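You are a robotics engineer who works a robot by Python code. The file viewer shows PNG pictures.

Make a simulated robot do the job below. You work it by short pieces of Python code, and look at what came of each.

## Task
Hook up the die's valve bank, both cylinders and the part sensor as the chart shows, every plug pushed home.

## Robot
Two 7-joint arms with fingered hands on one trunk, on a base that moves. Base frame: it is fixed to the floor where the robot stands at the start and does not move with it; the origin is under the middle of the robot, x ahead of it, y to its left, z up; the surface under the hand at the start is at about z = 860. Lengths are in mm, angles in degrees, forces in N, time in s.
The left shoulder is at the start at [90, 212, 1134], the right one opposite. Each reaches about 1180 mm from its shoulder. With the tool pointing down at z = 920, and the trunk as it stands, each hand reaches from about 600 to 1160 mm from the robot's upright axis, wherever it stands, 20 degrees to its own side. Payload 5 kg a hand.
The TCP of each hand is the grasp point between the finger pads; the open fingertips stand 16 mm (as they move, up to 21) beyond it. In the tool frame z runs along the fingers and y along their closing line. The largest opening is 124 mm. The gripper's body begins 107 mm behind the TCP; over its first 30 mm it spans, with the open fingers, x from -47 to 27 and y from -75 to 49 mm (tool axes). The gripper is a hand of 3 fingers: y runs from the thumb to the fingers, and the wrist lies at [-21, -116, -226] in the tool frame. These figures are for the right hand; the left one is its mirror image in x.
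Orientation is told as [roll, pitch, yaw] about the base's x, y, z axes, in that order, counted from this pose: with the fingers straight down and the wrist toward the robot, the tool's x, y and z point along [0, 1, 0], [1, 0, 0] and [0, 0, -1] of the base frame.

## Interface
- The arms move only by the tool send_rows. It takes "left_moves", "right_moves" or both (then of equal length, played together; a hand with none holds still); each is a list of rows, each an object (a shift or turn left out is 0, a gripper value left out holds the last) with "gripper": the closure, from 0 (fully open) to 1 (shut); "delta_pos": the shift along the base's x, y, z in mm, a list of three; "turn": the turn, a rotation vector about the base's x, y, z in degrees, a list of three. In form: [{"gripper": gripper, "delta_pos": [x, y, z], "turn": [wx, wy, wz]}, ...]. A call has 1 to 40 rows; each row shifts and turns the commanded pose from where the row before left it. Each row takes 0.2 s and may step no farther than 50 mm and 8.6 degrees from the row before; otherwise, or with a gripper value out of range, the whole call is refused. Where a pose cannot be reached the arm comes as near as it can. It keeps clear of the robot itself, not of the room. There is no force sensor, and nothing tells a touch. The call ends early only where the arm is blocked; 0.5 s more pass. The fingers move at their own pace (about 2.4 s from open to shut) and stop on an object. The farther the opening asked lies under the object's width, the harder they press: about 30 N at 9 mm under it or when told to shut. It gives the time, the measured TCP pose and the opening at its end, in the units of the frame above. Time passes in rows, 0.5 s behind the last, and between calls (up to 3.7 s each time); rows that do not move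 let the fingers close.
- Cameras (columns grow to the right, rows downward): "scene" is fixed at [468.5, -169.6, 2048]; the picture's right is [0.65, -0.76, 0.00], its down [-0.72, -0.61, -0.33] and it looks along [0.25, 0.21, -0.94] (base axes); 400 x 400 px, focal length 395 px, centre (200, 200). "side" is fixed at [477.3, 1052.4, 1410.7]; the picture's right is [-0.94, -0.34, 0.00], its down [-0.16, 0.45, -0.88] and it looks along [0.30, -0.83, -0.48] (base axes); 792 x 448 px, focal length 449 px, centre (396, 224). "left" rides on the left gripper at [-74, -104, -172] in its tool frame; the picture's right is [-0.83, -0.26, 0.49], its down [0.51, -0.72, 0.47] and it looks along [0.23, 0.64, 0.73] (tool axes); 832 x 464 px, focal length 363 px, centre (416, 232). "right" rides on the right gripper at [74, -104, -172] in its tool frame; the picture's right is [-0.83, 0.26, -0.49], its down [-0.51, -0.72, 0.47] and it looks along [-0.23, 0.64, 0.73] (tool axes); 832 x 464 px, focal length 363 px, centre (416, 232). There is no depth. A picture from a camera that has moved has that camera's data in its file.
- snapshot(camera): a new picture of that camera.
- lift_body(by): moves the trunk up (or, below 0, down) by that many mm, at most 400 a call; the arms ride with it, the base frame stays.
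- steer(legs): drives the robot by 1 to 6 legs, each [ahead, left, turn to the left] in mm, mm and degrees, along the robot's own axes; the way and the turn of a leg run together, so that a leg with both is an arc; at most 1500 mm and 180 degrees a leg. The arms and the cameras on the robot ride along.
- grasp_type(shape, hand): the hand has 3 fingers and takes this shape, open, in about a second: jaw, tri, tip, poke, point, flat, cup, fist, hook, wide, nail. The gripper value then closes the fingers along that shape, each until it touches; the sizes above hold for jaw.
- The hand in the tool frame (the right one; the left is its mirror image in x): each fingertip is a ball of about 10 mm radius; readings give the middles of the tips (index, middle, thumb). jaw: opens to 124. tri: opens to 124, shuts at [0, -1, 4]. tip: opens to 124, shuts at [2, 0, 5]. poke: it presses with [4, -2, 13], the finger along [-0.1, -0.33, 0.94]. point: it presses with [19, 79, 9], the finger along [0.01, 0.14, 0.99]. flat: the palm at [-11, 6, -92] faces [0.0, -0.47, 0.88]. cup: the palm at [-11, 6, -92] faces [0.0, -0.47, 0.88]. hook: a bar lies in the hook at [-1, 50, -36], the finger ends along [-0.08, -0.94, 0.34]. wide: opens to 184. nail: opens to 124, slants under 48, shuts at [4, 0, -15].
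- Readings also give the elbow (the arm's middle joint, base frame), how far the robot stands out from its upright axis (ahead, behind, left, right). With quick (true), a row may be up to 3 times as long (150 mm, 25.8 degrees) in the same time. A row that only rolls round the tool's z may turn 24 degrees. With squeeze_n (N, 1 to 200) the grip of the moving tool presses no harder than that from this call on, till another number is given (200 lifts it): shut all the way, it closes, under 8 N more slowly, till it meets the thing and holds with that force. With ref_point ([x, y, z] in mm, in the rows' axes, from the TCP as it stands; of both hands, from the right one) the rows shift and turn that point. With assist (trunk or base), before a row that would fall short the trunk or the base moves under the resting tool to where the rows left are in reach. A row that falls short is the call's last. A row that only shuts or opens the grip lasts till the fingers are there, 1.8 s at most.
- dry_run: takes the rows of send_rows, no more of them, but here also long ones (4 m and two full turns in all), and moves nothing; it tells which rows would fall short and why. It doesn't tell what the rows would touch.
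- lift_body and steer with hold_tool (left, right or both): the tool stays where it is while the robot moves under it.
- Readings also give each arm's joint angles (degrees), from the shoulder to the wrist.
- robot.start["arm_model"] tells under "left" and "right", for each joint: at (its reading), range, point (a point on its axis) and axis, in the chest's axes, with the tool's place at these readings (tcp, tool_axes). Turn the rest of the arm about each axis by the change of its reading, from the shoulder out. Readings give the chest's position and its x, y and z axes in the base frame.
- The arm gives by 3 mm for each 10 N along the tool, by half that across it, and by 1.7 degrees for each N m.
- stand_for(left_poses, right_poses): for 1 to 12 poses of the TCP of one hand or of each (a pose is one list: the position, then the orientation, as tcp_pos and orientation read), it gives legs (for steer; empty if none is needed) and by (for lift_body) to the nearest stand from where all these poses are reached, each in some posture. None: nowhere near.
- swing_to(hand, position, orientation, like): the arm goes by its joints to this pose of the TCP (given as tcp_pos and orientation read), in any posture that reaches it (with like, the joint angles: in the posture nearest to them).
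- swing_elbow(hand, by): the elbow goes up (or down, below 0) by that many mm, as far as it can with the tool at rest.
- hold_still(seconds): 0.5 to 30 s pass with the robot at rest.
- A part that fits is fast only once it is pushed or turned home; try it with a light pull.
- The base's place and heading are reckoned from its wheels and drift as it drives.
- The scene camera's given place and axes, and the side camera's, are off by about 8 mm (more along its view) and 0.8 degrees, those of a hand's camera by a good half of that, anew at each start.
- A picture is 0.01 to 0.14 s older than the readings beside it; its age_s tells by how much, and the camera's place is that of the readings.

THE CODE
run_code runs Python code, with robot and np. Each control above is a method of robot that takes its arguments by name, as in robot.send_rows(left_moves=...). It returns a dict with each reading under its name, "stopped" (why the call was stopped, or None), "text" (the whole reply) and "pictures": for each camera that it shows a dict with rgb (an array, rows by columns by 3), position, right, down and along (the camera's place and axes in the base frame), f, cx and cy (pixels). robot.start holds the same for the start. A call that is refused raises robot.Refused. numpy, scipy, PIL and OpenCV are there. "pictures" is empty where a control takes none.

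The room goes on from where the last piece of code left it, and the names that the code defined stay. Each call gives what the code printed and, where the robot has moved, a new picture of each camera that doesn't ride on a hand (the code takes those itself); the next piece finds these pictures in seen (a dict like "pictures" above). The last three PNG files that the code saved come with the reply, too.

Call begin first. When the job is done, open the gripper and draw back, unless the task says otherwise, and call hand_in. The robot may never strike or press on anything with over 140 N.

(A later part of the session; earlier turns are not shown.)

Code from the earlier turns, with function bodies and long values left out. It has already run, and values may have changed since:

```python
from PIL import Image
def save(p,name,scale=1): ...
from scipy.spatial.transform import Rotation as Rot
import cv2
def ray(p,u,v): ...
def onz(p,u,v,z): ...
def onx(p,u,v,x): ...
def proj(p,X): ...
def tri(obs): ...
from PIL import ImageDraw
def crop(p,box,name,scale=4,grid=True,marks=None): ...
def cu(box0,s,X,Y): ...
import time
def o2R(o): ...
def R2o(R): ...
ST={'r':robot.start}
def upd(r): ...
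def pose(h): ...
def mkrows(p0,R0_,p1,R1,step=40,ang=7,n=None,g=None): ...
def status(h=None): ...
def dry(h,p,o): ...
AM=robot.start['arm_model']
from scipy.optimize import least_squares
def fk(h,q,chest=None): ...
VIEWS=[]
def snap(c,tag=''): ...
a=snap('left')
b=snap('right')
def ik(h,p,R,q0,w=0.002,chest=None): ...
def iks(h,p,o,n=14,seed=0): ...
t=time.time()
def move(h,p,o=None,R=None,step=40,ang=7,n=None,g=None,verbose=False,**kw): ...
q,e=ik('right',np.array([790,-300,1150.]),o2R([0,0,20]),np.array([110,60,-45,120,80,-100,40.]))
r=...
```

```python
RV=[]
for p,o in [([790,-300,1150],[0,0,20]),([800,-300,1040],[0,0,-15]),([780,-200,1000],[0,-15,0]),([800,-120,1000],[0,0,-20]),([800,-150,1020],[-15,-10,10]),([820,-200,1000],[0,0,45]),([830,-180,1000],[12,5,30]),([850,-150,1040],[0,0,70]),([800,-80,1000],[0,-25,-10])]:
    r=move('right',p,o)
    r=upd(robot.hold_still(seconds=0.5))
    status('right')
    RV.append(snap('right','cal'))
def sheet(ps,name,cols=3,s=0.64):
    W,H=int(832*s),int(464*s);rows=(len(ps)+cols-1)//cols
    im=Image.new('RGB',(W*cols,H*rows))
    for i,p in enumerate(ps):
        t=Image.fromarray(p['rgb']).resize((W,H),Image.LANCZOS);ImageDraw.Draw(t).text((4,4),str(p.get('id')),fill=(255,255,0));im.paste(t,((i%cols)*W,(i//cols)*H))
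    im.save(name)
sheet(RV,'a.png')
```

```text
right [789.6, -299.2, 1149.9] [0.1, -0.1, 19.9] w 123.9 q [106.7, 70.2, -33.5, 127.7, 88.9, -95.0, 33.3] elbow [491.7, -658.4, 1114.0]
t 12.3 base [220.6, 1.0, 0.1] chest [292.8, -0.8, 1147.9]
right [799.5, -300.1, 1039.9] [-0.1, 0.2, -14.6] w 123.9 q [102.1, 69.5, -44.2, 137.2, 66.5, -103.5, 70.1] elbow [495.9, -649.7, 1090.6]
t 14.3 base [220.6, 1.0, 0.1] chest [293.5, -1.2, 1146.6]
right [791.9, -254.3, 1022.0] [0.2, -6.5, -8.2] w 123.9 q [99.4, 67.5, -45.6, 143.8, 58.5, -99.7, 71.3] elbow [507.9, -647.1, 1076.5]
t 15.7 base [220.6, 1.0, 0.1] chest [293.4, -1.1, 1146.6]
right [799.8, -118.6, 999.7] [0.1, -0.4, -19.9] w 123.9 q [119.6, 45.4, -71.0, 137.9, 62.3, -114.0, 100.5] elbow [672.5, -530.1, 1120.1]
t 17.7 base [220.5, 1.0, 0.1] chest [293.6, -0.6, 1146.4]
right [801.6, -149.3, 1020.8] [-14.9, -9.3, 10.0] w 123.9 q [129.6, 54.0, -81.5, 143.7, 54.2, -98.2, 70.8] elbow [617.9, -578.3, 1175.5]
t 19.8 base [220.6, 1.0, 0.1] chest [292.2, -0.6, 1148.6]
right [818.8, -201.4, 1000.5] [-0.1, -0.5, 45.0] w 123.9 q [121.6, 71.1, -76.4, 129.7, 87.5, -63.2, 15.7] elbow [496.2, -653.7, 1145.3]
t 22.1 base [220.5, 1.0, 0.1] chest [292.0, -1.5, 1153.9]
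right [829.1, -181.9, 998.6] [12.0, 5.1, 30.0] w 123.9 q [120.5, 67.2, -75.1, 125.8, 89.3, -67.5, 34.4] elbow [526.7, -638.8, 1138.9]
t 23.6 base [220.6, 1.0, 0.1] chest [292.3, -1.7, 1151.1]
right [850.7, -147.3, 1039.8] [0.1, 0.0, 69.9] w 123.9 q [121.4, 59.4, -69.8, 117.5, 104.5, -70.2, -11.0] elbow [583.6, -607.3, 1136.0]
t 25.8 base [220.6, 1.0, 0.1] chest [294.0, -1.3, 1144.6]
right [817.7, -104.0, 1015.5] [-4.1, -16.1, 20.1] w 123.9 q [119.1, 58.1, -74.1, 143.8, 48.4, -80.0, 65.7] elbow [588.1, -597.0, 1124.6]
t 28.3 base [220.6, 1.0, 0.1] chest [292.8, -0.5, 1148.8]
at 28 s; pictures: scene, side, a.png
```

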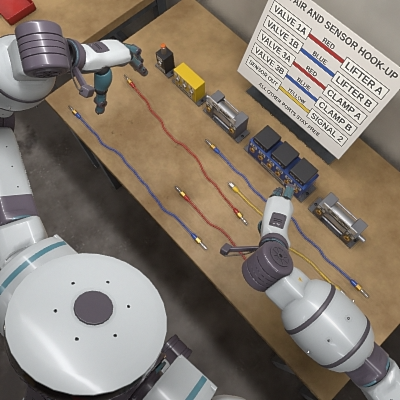

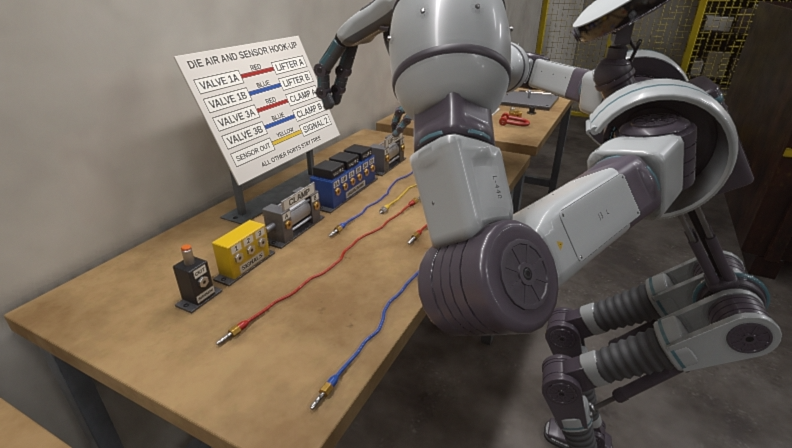

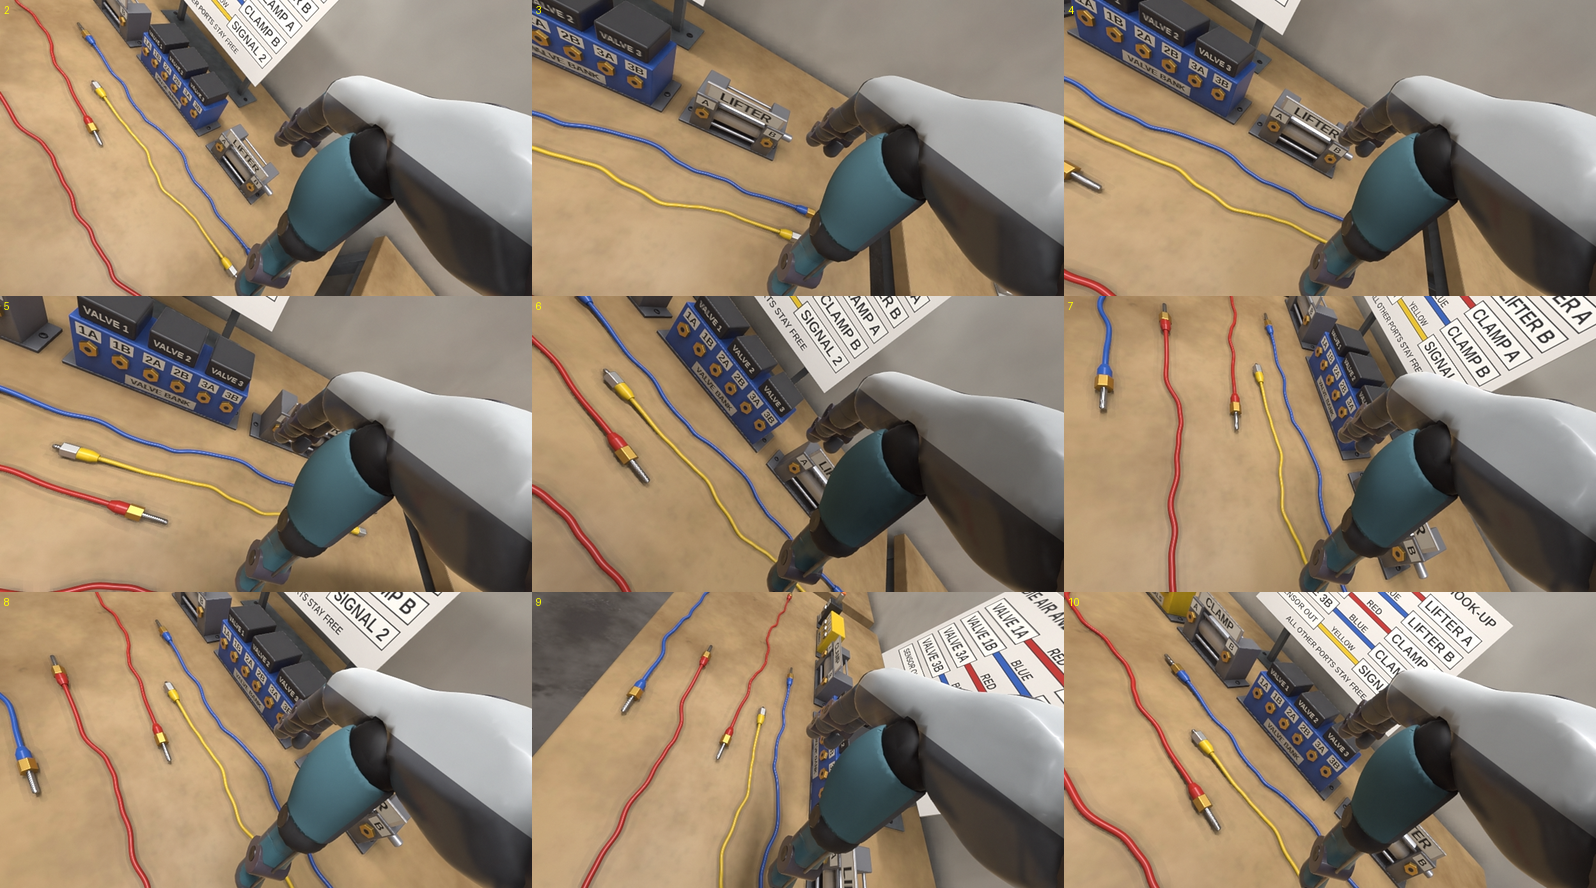

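```python
def move(h,p,o=None,R=None,step=40,ang=7,n=None,g=None,verbose=False,**kw):
    p0,R0_=pose(h)
    if R is None: R=o2R(o) if o is not None else R0_
    rows=mkrows(p0,R0_,p,R,step,ang,n,g)
    r=None
    for i in range(0,len(rows),40):
        r=upd(robot.send_rows(**{h+'_moves':rows[i:i+40]},**kw))
        if r.get('stopped'): break
    p1,R1=pose(h);e=np.linalg.norm(p1-p);ea=np.degrees(Rot.from_matrix(R1@R.T).magnitude())
    if e>5 or ea>2:
        print('SHORT',h,round(e,1),round(ea,1),[l for l in r['text'].split('\n') if not l.startswith(('left_','right_','clock','trunk tr','robot x','stands','chest'))])
    if verbose: print(r['text'])
    return r
move('right',[830,-380,1050],[0,0,20]);RV.append(snap('right','cal'))
LV=[]
for p,o in [([800,400,1130],[0,0,-15]),([860,520,1030],[0,0,10]),([870,400,1010],[0,-12,5]),([860,280,1010],[0,0,15]),([860,250,1020],[15,-8,-10]),([860,300,1010],[0,0,-45]),([850,200,1010],[-12,5,-30]),([860,150,1040],[0,0,-70]),([840,100,1010],[0,0,0]),([840,20,1030],[0,0,-25])]:
    r=move('left',p,o)
    r=upd(robot.hold_still(seconds=0.5))
    status('left')
    LV.append(snap('left','cal'))
sheet(LV+RV[-1:],'a.png')
```

```text
left [800.2, 401.5, 1128.8] [-0.2, 0.0, -15.0] w 124.0 q [92.1, 81.8, -24.2, 122.8, 90.0, -87.4, 23.9] elbow [399.8, 682.0, 1118.3]
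t 31.7 base [220.6, 1.0, 0.1] chest [292.9, -0.8, 1144.9]
left [860.9, 520.4, 1031.1] [0.3, 0.0, 10.0] w 124.0 q [80.3, 89.1, -30.2, 116.6, 74.2, -75.4, 37.9] elbow [348.7, 687.5, 1138.2]
t 33.7 base [220.6, 1.0, 0.1] chest [292.9, -0.9, 1144.9]
left [867.9, 400.5, 1010.4] [-0.2, -12.0, 5.2] w 124.0 q [77.9, 85.0, -32.3, 130.8, 57.5, -69.5, 52.9] elbow [371.7, 685.0, 1114.2]
t 35.5 base [220.6, 1.0, 0.1] chest [292.4, -0.7, 1148.9]
left [861.3, 278.8, 1009.8] [0.1, 0.0, 14.6] w 124.0 q [95.1, 60.3, -41.4, 130.8, 56.5, -105.5, 66.1] elbow [547.2, 615.3, 1037.2]
t 37.3 base [220.6, 1.0, 0.1] chest [293.4, -0.7, 1146.3]
left [860.4, 250.8, 1019.5] [14.8, -8.3, -9.7] w 124.0 q [97.2, 59.8, -45.3, 136.3, 49.6, -98.6, 44.9] elbow [554.6, 612.8, 1043.2]
t 39.2 base [220.6, 1.0, 0.1] chest [292.2, -1.7, 1146.2]
left [859.3, 300.0, 1008.7] [0.2, -0.1, -45.2] w 124.0 q [89.8, 70.3, -37.0, 119.5, 90.9, -76.2, -0.9] elbow [474.8, 654.5, 1059.3]
t 41.3 base [220.6, 1.0, 0.1] chest [293.0, 0.0, 1148.1]
left [850.0, 201.3, 1010.2] [-12.1, 5.4, -30.2] w 124.1 q [95.8, 60.2, -42.2, 121.6, 85.8, -83.5, 29.4] elbow [550.7, 614.5, 1037.6]
t 42.8 base [220.6, 1.0, 0.1] chest [292.3, 0.2, 1147.7]
left [860.4, 148.4, 1040.5] [0.0, -0.3, -69.7] w 124.1 q [99.9, 50.7, -42.0, 116.0, 95.4, -85.6, -9.5] elbow [613.4, 564.5, 1027.9]
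t 45.0 base [220.6, 1.0, 0.1] chest [293.3, -1.8, 1146.0]
left [838.9, 100.4, 1011.5] [0.2, -0.2, 0.0] w 124.1 q [109.1, 44.4, -57.5, 132.8, 58.3, -106.5, 73.0] elbow [666.7, 523.9, 1059.1]
t 48.0 base [220.6, 1.0, 0.1] chest [293.9, -2.0, 1143.9]
left [840.6, 20.7, 1029.6] [-0.1, 0.1, -25.2] w 124.1 q [113.1, 39.8, -60.3, 128.2, 65.5, -93.3, 55.0] elbow [695.9, 496.5, 1081.0]
t 49.6 base [220.6, 1.0, 0.1] chest [293.4, -1.0, 1143.9]
at 50 s; pictures: scene, side, a.png
```

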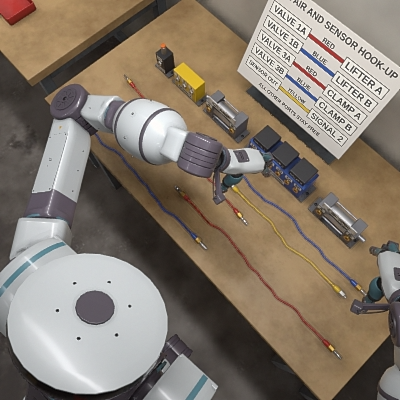

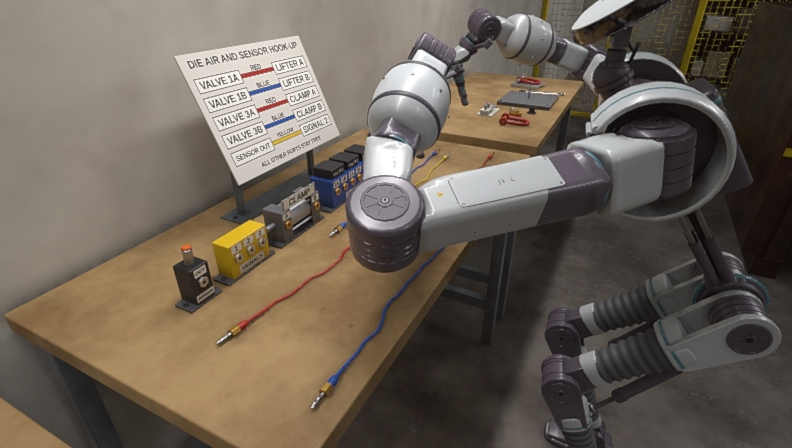

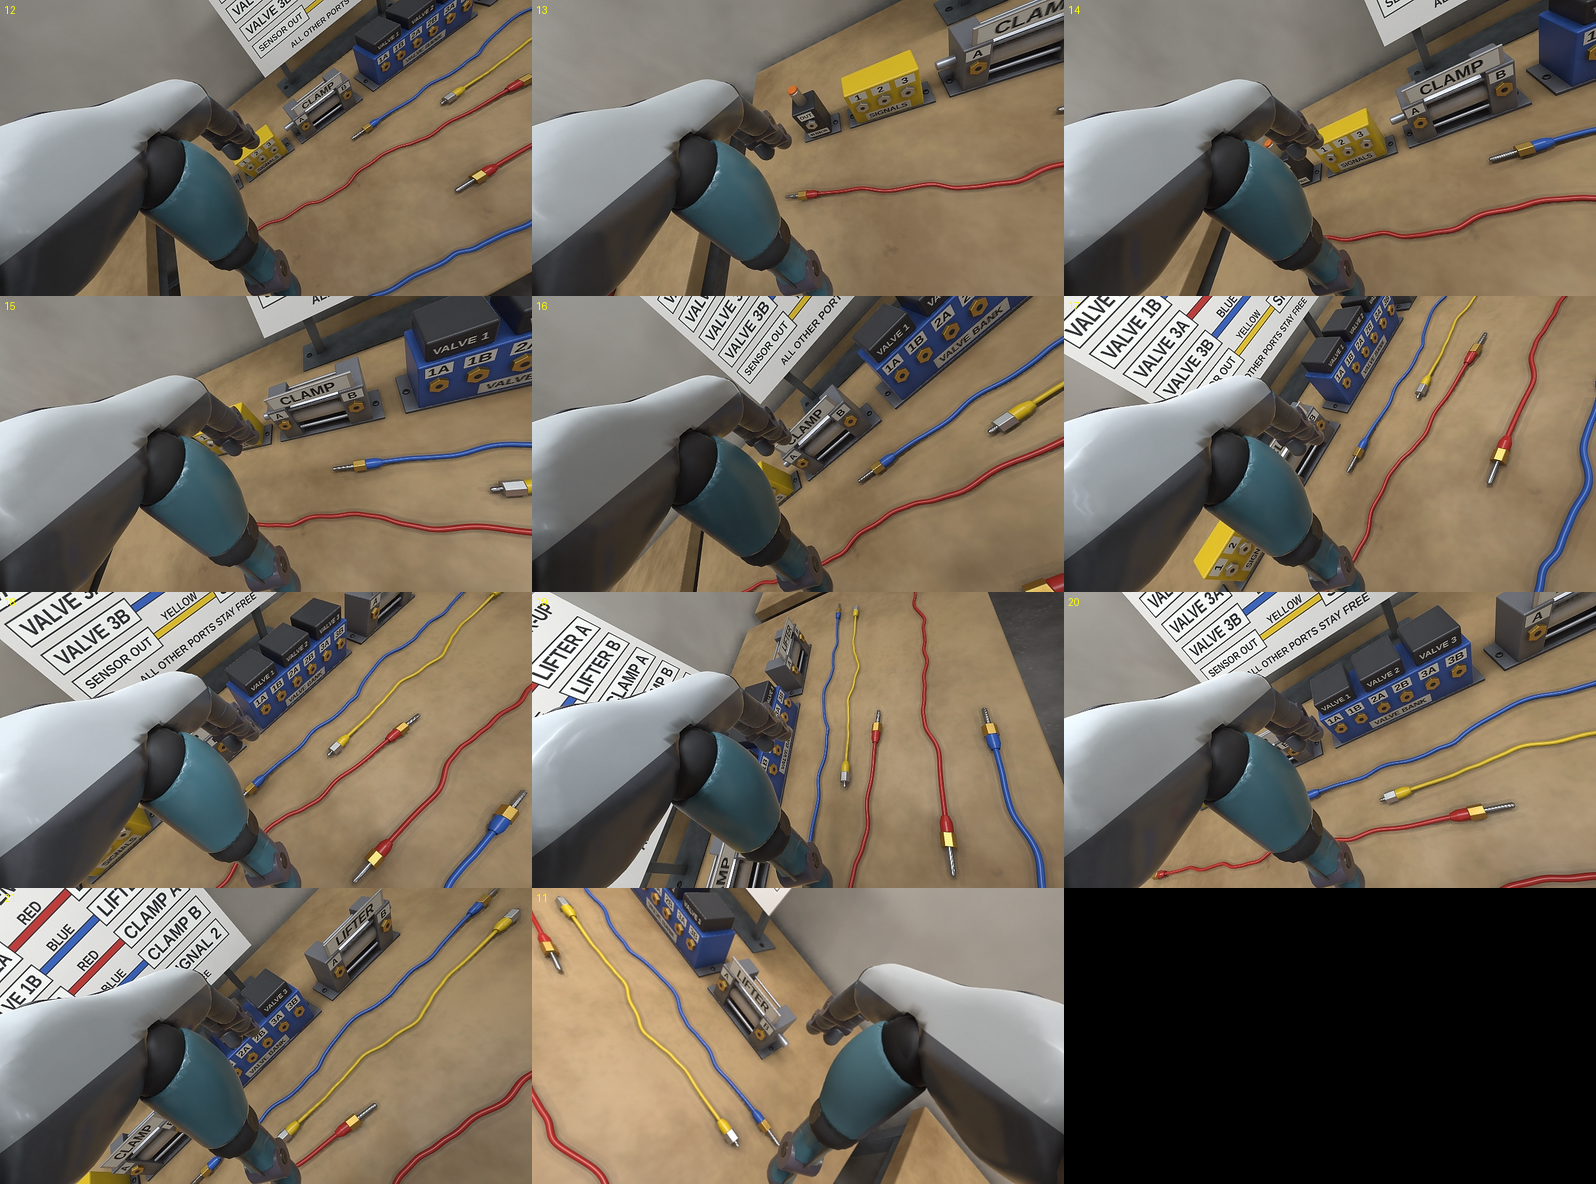

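```python
polyR=np.array([(420,215),(505,125),(560,112),(832,168),(832,464),(690,464),(606,330),(525,395),(475,425),(450,464),(360,464),(378,390),(432,330),(462,255)])
MASK={}
m=np.full((464,832),255,np.uint8);cv2.fillPoly(m,[polyR],0);MASK['right']=cv2.erode(m,np.ones((9,9),np.uint8))
MASK['left']=MASK['right'][:,::-1].copy();MASK['left']=cv2.erode(MASK['left'],np.ones((9,9),np.uint8))
CV=[v for v in VIEWS if v['cam'] in('left','right')]
# the given camera pose in the tool frame
for v in CV[:4]+CV[-3:]:
    Rc=np.array([v['right'],v['down'],v['along']]).T
    print(v['cam'],v['R'].T@(v['position']-v['tcp']),np.round((v['R'].T@Rc).T.ravel(),3).tolist())
sift=cv2.SIFT_create(contrastThreshold=0.03)
def feats(v):
    g=cv2.cvtColor(v['rgb'],cv2.COLOR_RGB2GRAY)
    k,d=sift.detectAndCompute(g,MASK[v['cam']])
    v['kp']=np.array([x.pt for x in k])-0.25;d=np.sqrt(d/d.sum(1,keepdims=True));v['des']=d
for v in CV: feats(v)
print([len(v['kp']) for v in CV])
def rays(v,uv):
    d=np.array(v['along'])[None]+np.outer((uv[:,0]-v['cx'])/v['f'],v['right'])+np.outer((uv[:,1]-v['cy'])/v['f'],v['down'])
    return d/np.linalg.norm(d,axis=1,keepdims=True)
def matchpair(a,b):
    da=rays(a,a['kp']);db=rays(b,b['kp']);t=b['position']-a['position']
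    n=np.cross(da,t);n/=np.linalg.norm(n,axis=1,keepdims=True)
    ep=np.abs(n@db.T)
    D=np.sqrt(np.maximum(0,2-2*a['des']@b['des'].T));D[ep>0.04]=9
    out=[]
    j=D.argmin(1);Ds=np.sort(D,1);i2=D.argmin(0)
    for i in range(len(j)):
        if Ds[i,0]<0.45 and Ds[i,0]<0.7*Ds[i,1] and i2[j[i]]==i:
            X,e=tri([(a,*a['kp'][i]),(b,*b['kp'][j[i]])])
            if 600<X[0]<1400 and 820<X[2]<1350 and -600<X[1]<800: out.append((i,j[i]))
    return out
PM={}
for i in range(len(CV)):
    for j in range(i+1,len(CV)):
        mm=matchpair(CV[i],CV[j])
        if len(mm)>=6: PM[i,j]=mm
print(len(PM),sum(len(x) for x in PM.values()))
```

```text
left [ -72.5 -104.3 -169.2] [-0.831, -0.26, 0.491, 0.505, -0.722, 0.472, 0.232, 0.641, 0.732]
right [  73.7 -103.1 -172.1] [-0.829, 0.263, -0.494, -0.509, -0.721, 0.471, -0.232, 0.642, 0.731]
right [  72.7 -103.2 -172.8] [-0.83, 0.262, -0.493, -0.507, -0.723, 0.469, -0.234, 0.639, 0.732]
right [  72.1 -102.2 -172.6] [-0.831, 0.262, -0.491, -0.507, -0.722, 0.471, -0.231, 0.64, 0.732]
left [ -72.8 -105.6 -172. ] [-0.831, -0.264, 0.49, 0.508, -0.72, 0.473, 0.228, 0.642, 0.732]
left [ -71.6 -102.7 -172.4] [-0.831, -0.262, 0.491, 0.507, -0.721, 0.472, 0.23, 0.641, 0.732]
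left [ -73.4 -104.4 -171.4] [-0.829, -0.261, 0.494, 0.508, -0.721, 0.472, 0.233, 0.642, 0.731]
[661, 1160, 839, 498, 619, 658, 1027, 936, 716, 813, 1261, 492, 509, 273, 338, 415, 727, 721, 725, 468, 737, 755]
171 8717
at 50 s; pictures: none, as the robot has not moved
```

```python
from scipy.sparse import lil_matrix, coo_matrix
import scipy.sparse as sp, scipy.sparse.linalg as spl
# tracks
par={}
def find(x):
    while par.setdefault(x,x)!=x: par[x]=par[par[x]];x=par[x]
    return x
def key(i,k): return (i,round(CV[i]['kp'][k][0],1),round(CV[i]['kp'][k][1],1))
for (i,j),mm in PM.items():
    for a,b in mm: par[find(key(i,a))]=find(key(j,b))
gr={}
for x in list(par): gr.setdefault(find(x),[]).append(x)
TR=[g for g in gr.values() if len(g)>=3 and len(set(x[0] for x in g))==len(g)]
print(len(gr),len(TR),sum(map(len,TR)))
NOM={}
for h,s in (('left',-1),('right',1)):
    vs=[v for v in CV if v['cam']==h]
    Rm=Rot.from_matrix(np.array([v['R'].T@np.array([v['right'],v['down'],v['along']]).T for v in vs])).mean().as_matrix()
    tm=np.mean([v['R'].T@(v['position']-v['tcp']) for v in vs],0)
    NOM[h]=(Rm,tm);print(h,tm,np.std([v['R'].T@(v['position']-v['tcp']) for v in vs],0))
def given(v):
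    h=v['cam'];Rc=Rot.from_matrix(np.array([v['right'],v['down'],v['along']]).T).as_matrix()
    R2=v['R']@NOM[h][0];p2=v['tcp']+v['R']@NOM[h][1]
    return Rot.from_matrix(np.array([Rc,R2])).mean().as_matrix(),(v['position']+p2)/2
def BA(views,tracks,X0,he0=None,intr=True,iters=15,sig_px=0.5):
    nv=len(views);npt=len(tracks)
    G=[given(v) for v in views];GR=np.array([g[0] for g in G]);Gp=np.array([g[1] for g in G])
    hi=np.array([0 if v['cam']=='left' else 1 for v in views])
    vi=np.array([o[0] for t in tracks for o in t]);pi=np.array([k for k,t in enumerate(tracks) for o in t]);uv=np.array([o[1:] for t in tracks for o in t])
    def cams(x):
        he=x[:16].reshape(2,8);dv=x[16:16+6*nv].reshape(nv,6)
        R=GR@Rot.from_rotvec(np.radians(he[hi,:3]+dv[:,:3])).as_matrix()
        p=Gp+np.einsum('nij,nj->ni',GR,he[hi,3:6]+dv[:,3:])
        return R,p,362.6*(1+he[hi,6]/100),he[hi,7]/100
    def rep(x):
        R,p,f,k1=cams(x);X=x[16+6*nv:].reshape(-1,3)
        c=np.einsum('nji,nj->ni',R[vi],X[pi]-p[vi]);n=c[:,:2]/c[:,2:]
        n=n*(1+k1[vi,None]*(n**2).sum(1,keepdims=True))
        return n*f[vi,None]+[415.5,231.5]-uv
    x=np.r_[np.zeros(16) if he0 is None else he0,np.zeros(6*nv),X0.ravel()]
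    pw=np.r_[np.tile([1/0.8]*3+[1/6.]*3+([1/1.,1/2.] if intr else [1e3,1e3]),2),np.tile([1/0.1]*3+[1/0.8]*3,nv),np.full(3*npt,1e-6)]
    no=len(vi)
    for it in range(iters):
        r=rep(x);e=np.linalg.norm(r,axis=1);c=max(0.8,8*0.6**it);w=1/np.sqrt(1+(e/c)**2)/sig_px
        rows=[];cols=[];vals=[]
        for base,n,idx in ((0,8,hi[vi]),(16,6,vi),(16+6*nv,3,pi)):
            cnt={8:2,6:nv,3:npt}[n]
            for k in range(n):
                xx=x.copy();xx[base+k:base+n*cnt:n]+=1e-4;d=(rep(xx)-r)/1e-4*w[:,None]
                for a in (0,1): rows.append(2*np.arange(no)+a);cols.append(base+n*idx+k);vals.append(d[:,a])
        J=coo_matrix((np.concatenate(vals),(np.concatenate(rows),np.concatenate(cols))),shape=(2*no,len(x))).tocsr()
        x0=np.r_[np.zeros(16+6*nv),x[16+6*nv:]]
        H=(J.T@J+sp.diags(pw**2+1e-6)).tocsc();g=J.T@(r*w[:,None]).ravel()+pw**2*(x-x0)
        x=x-spl.spsolve(H,g)
    r=rep(x)
    lu=spl.splu(H);sd=np.sqrt([lu.solve(np.eye(1,len(x),i).ravel())[i] for i in range(16)])
    return x,cams(x),r,pi,vi,sd
X0=np.array([tri([(CV[o[0]],o[1],o[2]) for o in t])[0] for t in TR])
x,cm,res,pi,vi,sd=BA(CV,TR,X0)
e=np.linalg.norm(res,axis=1);print(np.round(np.percentile(e,[50,75,90,97]),2).tolist())
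print(np.round(x[:16].reshape(2,8),2).tolist());print(np.round(sd.reshape(2,8),2).tolist())
print(np.round(x[16:16+6*len(CV)].reshape(-1,6),2).tolist())
```

```text
1643 749 3266
left [ -72.7 -104.3 -171.7] [0.7 0.9 1. ]
right [  73.5 -103.5 -171.6] [0.7 0.7 0.9]
[0.29, 0.7, 4.66, 56.68]
[[0.13, 0.04, -0.07, 3.93, -2.43, 0.56, 0.26, 0.09], [0.28, -0.23, 0.29, -4.67, 1.78, 0.04, -0.3, -0.17]]
[[0.07, 0.07, 0.07, 0.81, 0.85, 1.2, 0.18, 0.08], [0.07, 0.07, 0.07, 0.86, 0.85, 1.14, 0.15, 0.07]]
[[0.03, -0.04, -0.03, -0.39, 0.19, 0.18], [-0.08, -0.0, -0.02, 0.04, -0.11, 0.28], [-0.06, 0.02, -0.1, -0.23, -0.0, 0.08], [0.02, -0.0, -0.02, -0.13, -0.11, -0.06], [0.08, 0.02, -0.02, -0.17, 0.17, 0.08], [-0.02, 0.0, -0.01, 0.03, 0.26, -0.72], [-0.01, -0.02, 0.07, 0.54, -0.08, 0.2], [0.09, -0.07, -0.03, -0.26, 0.78, 0.53], [-0.05, -0.04, 0.01, -0.14, -0.99, 0.63], [-0.04, -0.05, 0.03, 0.34, -0.78, -1.28], [0.04, 0.05, 0.11, 0.24, 0.66, 0.44], [0.04, 0.09, -0.0, -0.36, 0.24, -0.18], [0.01, -0.0, 0.01, -0.31, -0.18, -0.83], [0.03, 0.02, 0.02, 0.18, 0.07, 0.27], [-0.03, -0.01, -0.02, 0.43, 0.02, 0.11], [0.03, -0.01, -0.05, 0.07, -0.22, 0.77], [-0.04, 0.05, -0.01, 0.22, 0.18, -0.64], [0.0, 0.02, 0.06, -0.78, -0.14, -0.23], [-0.06, -0.05, -0.03, 0.26, -0.09, -0.01], [0.03, 0.01, -0.01, -0.12, -0.23, 0.25], [0.03, 0.06, 0.04, 0.25, 0.1, 0.4], [-0.03, -0.04, 0.01, 0.26, 0.27, -0.25]]
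at 50 s; pictures: none, as the robot has not moved
```

```python
X=x[16+6*len(CV):].reshape(-1,3)
TR2=[];X2=[];k=0
for ti,t in enumerate(TR):
    ee=e[k:k+len(t)];k+=len(t)
    tt=[o for o,q in zip(t,ee) if q<1.2]
    if len(tt)>=3: TR2.append(tt);X2.append(X[ti])
x,cm,res,pi,vi,sd=BA(CV,TR2,np.array(X2),intr=False,sig_px=0.35)
e2=np.linalg.norm(res,axis=1);print(len(TR2),np.round(np.percentile(e2,[50,75,90,97]),2).tolist())
print(np.round(x[:16].reshape(2,8),2).tolist());print(np.round(sd.reshape(2,8),2).tolist())
HE={'left':x[:6].copy(),'right':x[8:14].copy()}
MAPX=x[16+6*len(CV):].reshape(-1,3).copy()
def setcam(v,R,p):
    if 'raw' not in v: v['raw']={k:v[k] for k in('position','right','down','along','cx','cy')}
    v['right'],v['down'],v['along']=R.T;v['position']=np.array(p);v['cx']=415.5;v['cy']=231.5
for v in CV: v['G']=given(v)
for i,v in enumerate(CV): setcam(v,cm[0][i],cm[1][i])
CAMT={h:(NOM[h][0]@Rot.from_rotvec(np.radians(HE[h][:3])).as_matrix(),NOM[h][1]+NOM[h][0]@HE[h][3:]) for h in HE}
print(CAMT)
P0=dict(v1A=(998,85,900),v1B=(993,48,900),v2A=(988,9,900),v2B=(983,-27,900),v3A=(978,-66,900),v3B=(973,-103,900),cA=(1026,291,900),cB=(1011,181,900),lA=(961,-197,900),lB=(946,-303,900),s1=(1047,445,900),s2=(1042,411,900),s3=(1037,377,900),out=(1058,521,900))
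ims=[]
def patchsheet(items,name,half=20,scale=4,cols=10):
    S=2*half*scale;rows=(len(items)+cols-1)//cols;im=Image.new('RGB',(S*cols,S*rows))
    for i,(v,c,marks,lab) in enumerate(items):
        c=np.round(c).astype(int);t=crop(v,(c[0]-half,c[1]-half,c[0]+half,c[1]+half),None,scale,False,marks);ImageDraw.Draw(t).text((2,2),lab,fill=(255,255,0));im.paste(t,((i%cols)*S,(i//cols)*S))
    im.save(name)
def vis(v,X,m=8):
    if (np.array(X)-v['position'])@v['along']<50: return False
    u=proj(v,X);return m<u[0]<832-m and m<u[1]<464-m and MASK[v['cam']][int(u[1]),int(u[0])]>0
items=[]
for k in ['v1A','v3B','cA','lB','s2','out']:
    vs=sorted([v for v in CV if vis(v,P0[k])],key=lambda v:np.linalg.norm(v['position']-P0[k]))[:5]
    for v in vs: items.append((v,proj(v,P0[k]),[proj(v,P0[k])],k+' %d'%v['id']))
patchsheet(items,'a.png')
```

```text
593 [0.23, 0.38, 0.63, 0.92]
[[0.09, 0.06, -0.13, 3.55, -2.66, 1.52, 0.0, 0.0], [0.3, -0.22, 0.24, -4.57, 1.34, -1.34, -0.0, -0.0]]
[[0.07, 0.06, 0.07, 0.79, 0.82, 1.02, 0.0, 0.0], [0.07, 0.06, 0.07, 0.83, 0.82, 0.98, 0.0, 0.0]]
{'left': (array([[-0.8,  0.5,  0.2],
       [-0.3, -0.7,  0.6],
       [ 0.5,  0.5,  0.7]]), array([ -76.6, -102.3, -170.1])), 'right': (array([[-0.8, -0.5, -0.2],
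       [ 0.3, -0.7,  0.6],
       [-0.5,  0.5,  0.7]]), array([  76.9, -106.5, -169.7]))}
at 50 s; pictures: a.png
```

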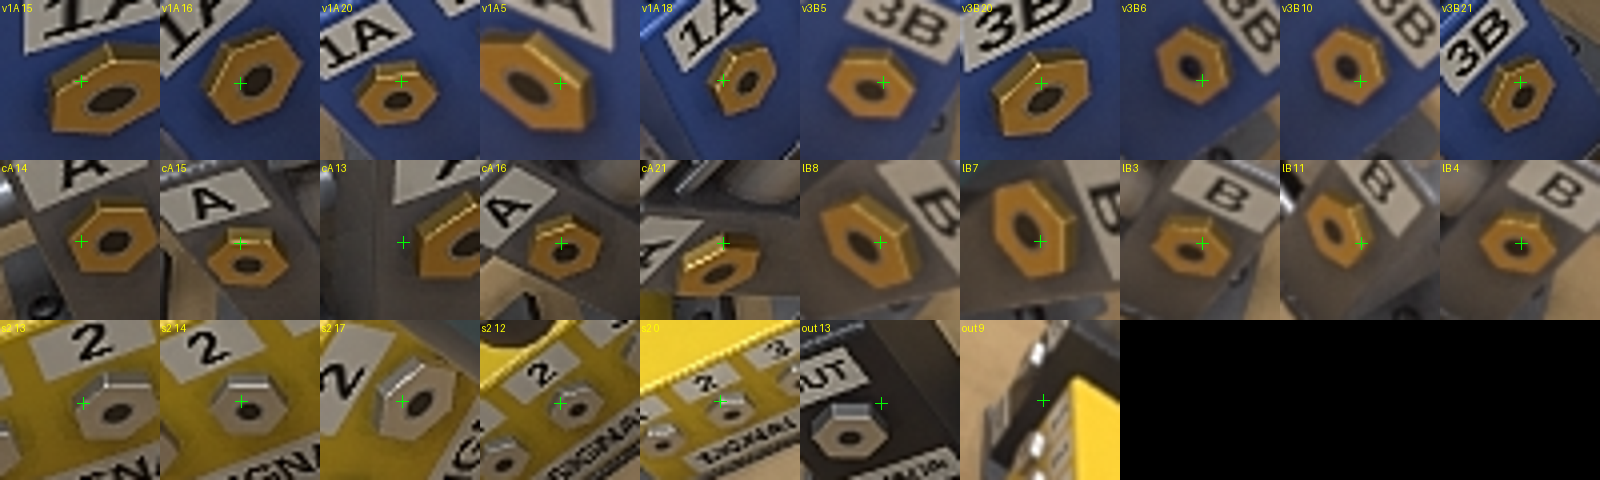

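```python
from scipy import ndimage as ndi
def findhole(v,X,search=9,rad=3.5):
    u=proj(v,X);dist=(np.array(X)-v['position'])@v['along'];rp=rad*v['f']/dist
    H=int(search+3*rp+4);c=np.round(u).astype(int)
    g=cv2.getRectSubPix(v['rgb'][:,:,0].astype(np.float32),(2*H+1,2*H+1),(float(c[0]),float(c[1])))
    g=cv2.resize(g,None,fx=4,fy=4,interpolation=cv2.INTER_CUBIC)
    yy,xx=np.mgrid[:g.shape[0],:g.shape[1]];xx=(xx+0.5)/4-0.5-H+c[0];yy=(yy+0.5)/4-0.5-H+c[1]
    gs=ndi.gaussian_filter(g,2)
    k=int(rp*4*3)|1
    bh=cv2.morphologyEx(gs,cv2.MORPH_CLOSE,cv2.getStructuringElement(cv2.MORPH_ELLIPSE,(k,k)))
    # enclosed dark: fill holes by reconstruction
    seed=np.full_like(gs,gs.max());seed[0,:]=gs[0,:];seed[-1,:]=gs[-1,:];seed[:,0]=gs[:,0];seed[:,-1]=gs[:,-1]
    for i in range(400):
        n=np.maximum(cv2.erode(seed,np.ones((3,3),np.uint8)),gs)
        if np.array_equal(n,seed): break
        seed=n
    d=seed-gs;dd=d*(np.hypot(xx-u[0],yy-u[1])<search)
    i=np.unravel_index(dd.argmax(),dd.shape)
    if dd[i]<20: return None
    lab,_=ndi.label(d>0.4*d[i]);mk=lab==lab[i]
    return np.array([xx[mk].mean(),yy[mk].mean()]),mk.sum()/16
def robtri(obs,thr=0.8):
    obs=list(obs)
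    while True:
        A=np.zeros((3,3));b=np.zeros(3)
        X,_=tri(obs)
        for p,u,v in obs:
            o,d=ray(p,u,v);M=(np.eye(3)-np.outer(d,d))/np.sum((X-o)**2);A+=M;b+=M@o
        X=np.linalg.solve(A,b)
        e=np.array([np.linalg.norm(proj(p,X)-[u,v]) for p,u,v in obs])
        if e.max()<thr or len(obs)<=2: return X,e,obs
        obs.pop(int(e.argmax()))
PORT={}
for k in P0:
    Xg=np.array(P0[k])+[-6,-3,0.] if k[0]!='l' else np.array(P0[k])+[-5,1,0.]
    if k=='out': continue
    for it,s in enumerate((7,3)):
        obs=[]
        for v in CV:
            if vis(v,Xg):
                f=findhole(v,Xg,s)
                if f is not None: obs.append((v,*f[0]))
        Xg,e,ob=robtri(obs)
    PORT[k]=Xg;print(k,np.round(Xg,2).tolist(),len(obs),len(ob),round(e.mean(),2))
A=np.array(list(PORT.values()));c=np.polyfit(A[:,1],A[:,0],1);print(np.degrees(np.arctan(c[0])),A[:,0]-np.polyval(c,A[:,1]))
```

```text
v1A [984.05, 85.77, 909.39] 15 15 0.1
v1B [979.46, 50.06, 909.34] 15 15 0.08
v2A [974.62, 12.38, 909.3] 18 18 0.11
v2B [969.98, -23.33, 909.29] 17 17 0.1
v3A [965.22, -61.01, 909.3] 16 16 0.09
v3B [960.62, -96.73, 909.26] 15 15 0.11
cA [1010.15, 285.95, 909.32] 8 8 0.12
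cB [996.05, 178.91, 909.48] 11 11 0.13
lA [948.66, -189.97, 909.19] 10 10 0.12
lB [934.82, -297.05, 909.32] 9 9 0.11
s1 [1029.54, 439.38, 909.99] 6 5 0.18
s2 [1025.3, 405.81, 909.82] 6 5 0.15
s3 [1026.8, 373.12, 903.71] 5 4 0.6
7.476114698459029 [-0.5 -0.4 -0.3 -0.2 -0.   0.  -0.7 -0.7  0.3  0.5 -1.4 -1.2  4.6]
at 50 s; pictures: none, as the robot has not moved
```

```python
lo=MAPX[(MAPX[:,2]<880)];print(np.sort(lo[:,2]).round(1).tolist())
def ortho(v,c,e1,e2,w,h,s=6):
    # picture of the plane through c spanned by e1 (to the right), e2 (down); s px per mm
    a,b=np.meshgrid((np.arange(int(w*s))+0.5)/s-w/2,(np.arange(int(h*s))+0.5)/s-h/2)
    P=np.array(c,float)+a[...,None]*np.array(e1,float)+b[...,None]*np.array(e2,float)-v['position']
    z=P@v['along'];u=v['cx']+v['f']*(P@v['right'])/z;vv=v['cy']+v['f']*(P@v['down'])/z
    return cv2.remap(v['rgb'],u.astype(np.float32),vv.astype(np.float32),cv2.INTER_CUBIC)
def ticks(a,s,lab='',st=10):
    im=Image.fromarray(a);d=ImageDraw.Draw(im);W,H=im.size
    for k in range(-30,31):
        X=W/2+k*st*s;Y=H/2+k*st*s
        if 0<=X<W: d.line([X,0,X,7],fill=(0,255,0));d.line([X,H-7,X,H],fill=(0,255,0));d.text((X+2,8),str(k*st),fill=(0,255,0))
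        if 0<=Y<H: d.line([0,Y,7,Y],fill=(0,255,0));d.line([W-7,Y,W,Y],fill=(0,255,0));d.text((9,Y-4),str(k*st),fill=(0,255,0))
    d.text((30,H-22),lab,fill=(255,255,0));return im
def tile(ims,name,cols):
    W=max(i.size[0] for i in ims);H=max(i.size[1] for i in ims);rows=(len(ims)+cols-1)//cols
    o=Image.new('RGB',((W+2)*cols,(H+2)*rows))
    for k,i in enumerate(ims): o.paste(i,((k%cols)*(W+2),(k//cols)*(H+2)))
    o.save(name)
def best(X,n=3,views=None):
    return sorted([v for v in (views or CV) if vis(v,X,20)],key=lambda v:np.linalg.norm(v['position']-X))[:n]
ims=[]
for c in ([797,-15,867],[745,160,867],[862,55,867],[660,15,867]):
    for v in best(np.array(c),3): ims.append(ticks(ortho(v,c,[0,-1,0],[-1,0,0],100,50,5),5,'%d %s'%(v['id'],(v['position']-c).round())))
tile(ims,'a.png',3)
```

```text
[848.1, 848.6, 849.2, 853.6, 854.4, 855.4, 856.2, 856.3, 856.7, 856.9, 857.5, 857.6, 857.9, 858.0, 858.1, 858.1, 858.3, 859.0, 859.2, 859.2, 859.4, 859.4, 859.4, 859.5, 859.6, 859.8, 859.8, 860.0, 860.1, 860.2, 860.3, 860.4, 860.6, 860.7, 860.9, 861.1, 861.4, 861.4, 861.5, 861.7, 861.9, 862.5, 862.5, 863.1, 863.2, 863.3, 863.3, 863.9, 864.0, 864.0, 864.6, 864.8, 864.9, 865.4, 865.8, 866.0, 866.3, 866.4, 866.6, 866.6, 866.9, 867.0, 867.1, 867.1, 867.4, 867.5, 867.7, 867.7, 867.7, 867.7, 867.8, 868.4, 868.5, 869.0, 869.4, 869.7, 870.0, 870.2, 870.3, 870.3, 870.4, 870.5, 870.5, 870.6, 870.7, 870.7, 870.7, 871.2, 871.3, 871.6, 871.6, 871.8, 872.4, 872.4, 872.5, 873.0, 873.1, 873.1, 873.2, 873.5, 873.6, 873.7, 873.7, 874.3, 874.4, 874.4, 874.5, 874.6, 874.7, 874.8, 875.0, 875.1, 875.1, 875.3, 875.7, 877.3, 878.9, 879.6]
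at 50 s; pictures: a.png
```

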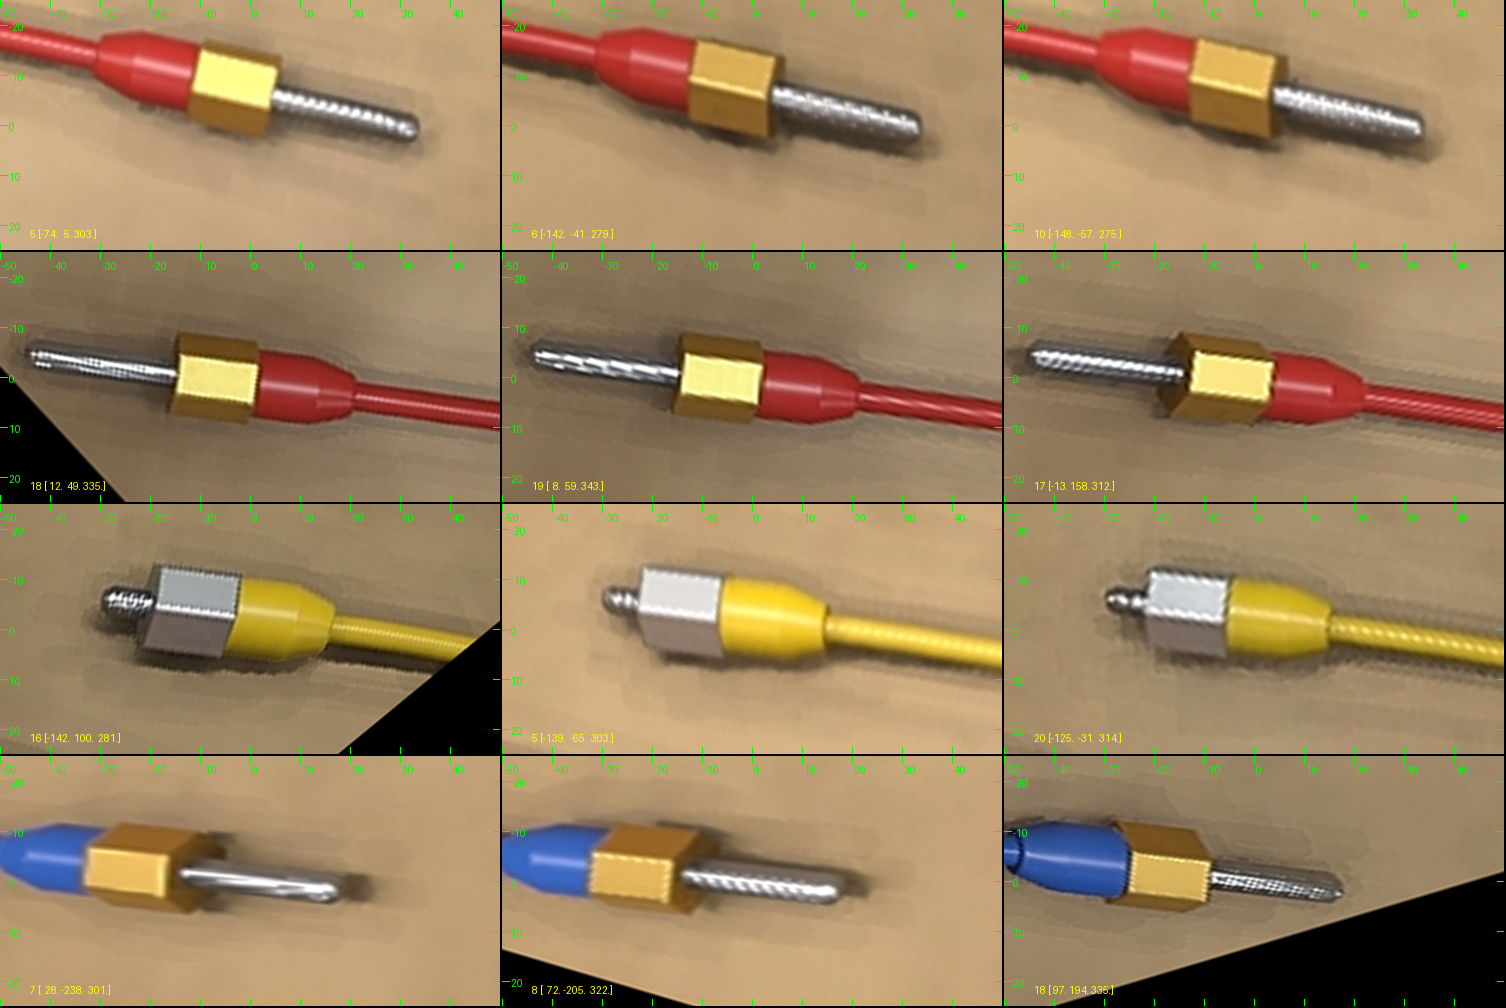

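```python
def snap(c,tag=''):
    r=robot.snapshot(camera=c);p=r['pictures'][c];p['cam']=c;p['tag']=tag
    if c in('left','right'):
        p['tcp'],p['R']=pose(c);p['G']=given(p);R,t=p['G']
        setcam(p,R@Rot.from_rotvec(np.radians(HE[c][:3])).as_matrix(),t+R@HE[c][3:])
        p['prior']=(np.array([p['right'],p['down'],p['along']]).T,p['position'].copy())
        p['tips']=ST['r'][c+'_fingertips']
    p['base']=list(ST['r']['robot x, y, heading'])
    VIEWS.append(p);p['id']=len(VIEWS)-1
    return p
def grip(h,g,n=1,**kw):
    return upd(robot.send_rows(**{h+'_moves':[{'gripper':float(g)}]*n},**kw))
move('left',[840,130,1030],[0,0,-35])
move('right',[850,-200,1000],[0,0,60])
move('right',[850,-120,960],[0,0,82.6])
r=grip('right',1-16/124,2);print(r['text'])
a=snap('left');b=snap('right');save(a,'a.png',1.5);save(b,'b.png',1.5)
```

```text
clock: 56.6
left_tcp_pos: [840.9, 129.7, 1029.8]
left_orientation: [0.0, 0.3, -34.8]
left_gripper_width: 124.1
left_shape: jaw
left_fingertips: [[-8.8, 70.5, 3.8], [16.3, 71.8, 4.1], [-0.2, -72.0, 1.8]]
left_joint angles: [108.1, 55.2, -54.3, 128.6, 76.1, -83.1, 34.1]
left_elbow: [600.6, 588.2, 1077.1]
right_tcp_pos: [852.2, -119.0, 959.8]
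right_orientation: [-0.1, 0.2, 82.5]
right_gripper_width: 17.9
right_shape: jaw
right_fingertips: [[7.5, 13.8, 3.7], [-16.8, 16.6, 4.1], [0.3, -15.6, 1.4]]
right_joint angles: [110.7, 55.0, -67.7, 115.8, 102.9, -69.8, -24.3]
right_elbow: [605.7, -584.7, 1084.0]
right joints allow a turn about the tool's z of: [190.0, -160.0]
trunk travel left (down, up): [-326.0, 237.0]
robot x, y, heading: [220.6, 1.0, 0.1]
stands out: [715.0, 289.0, 677.0, 673.0]
chest position: [291.8, -1.3, 1146.7]
chest axes: [[0.8324, 0.0, -0.5542], [0.0, 1.0, 0.0], [0.5542, 0.0, 0.8324]]
at 57 s; pictures: scene, side, a.png, b.png
```

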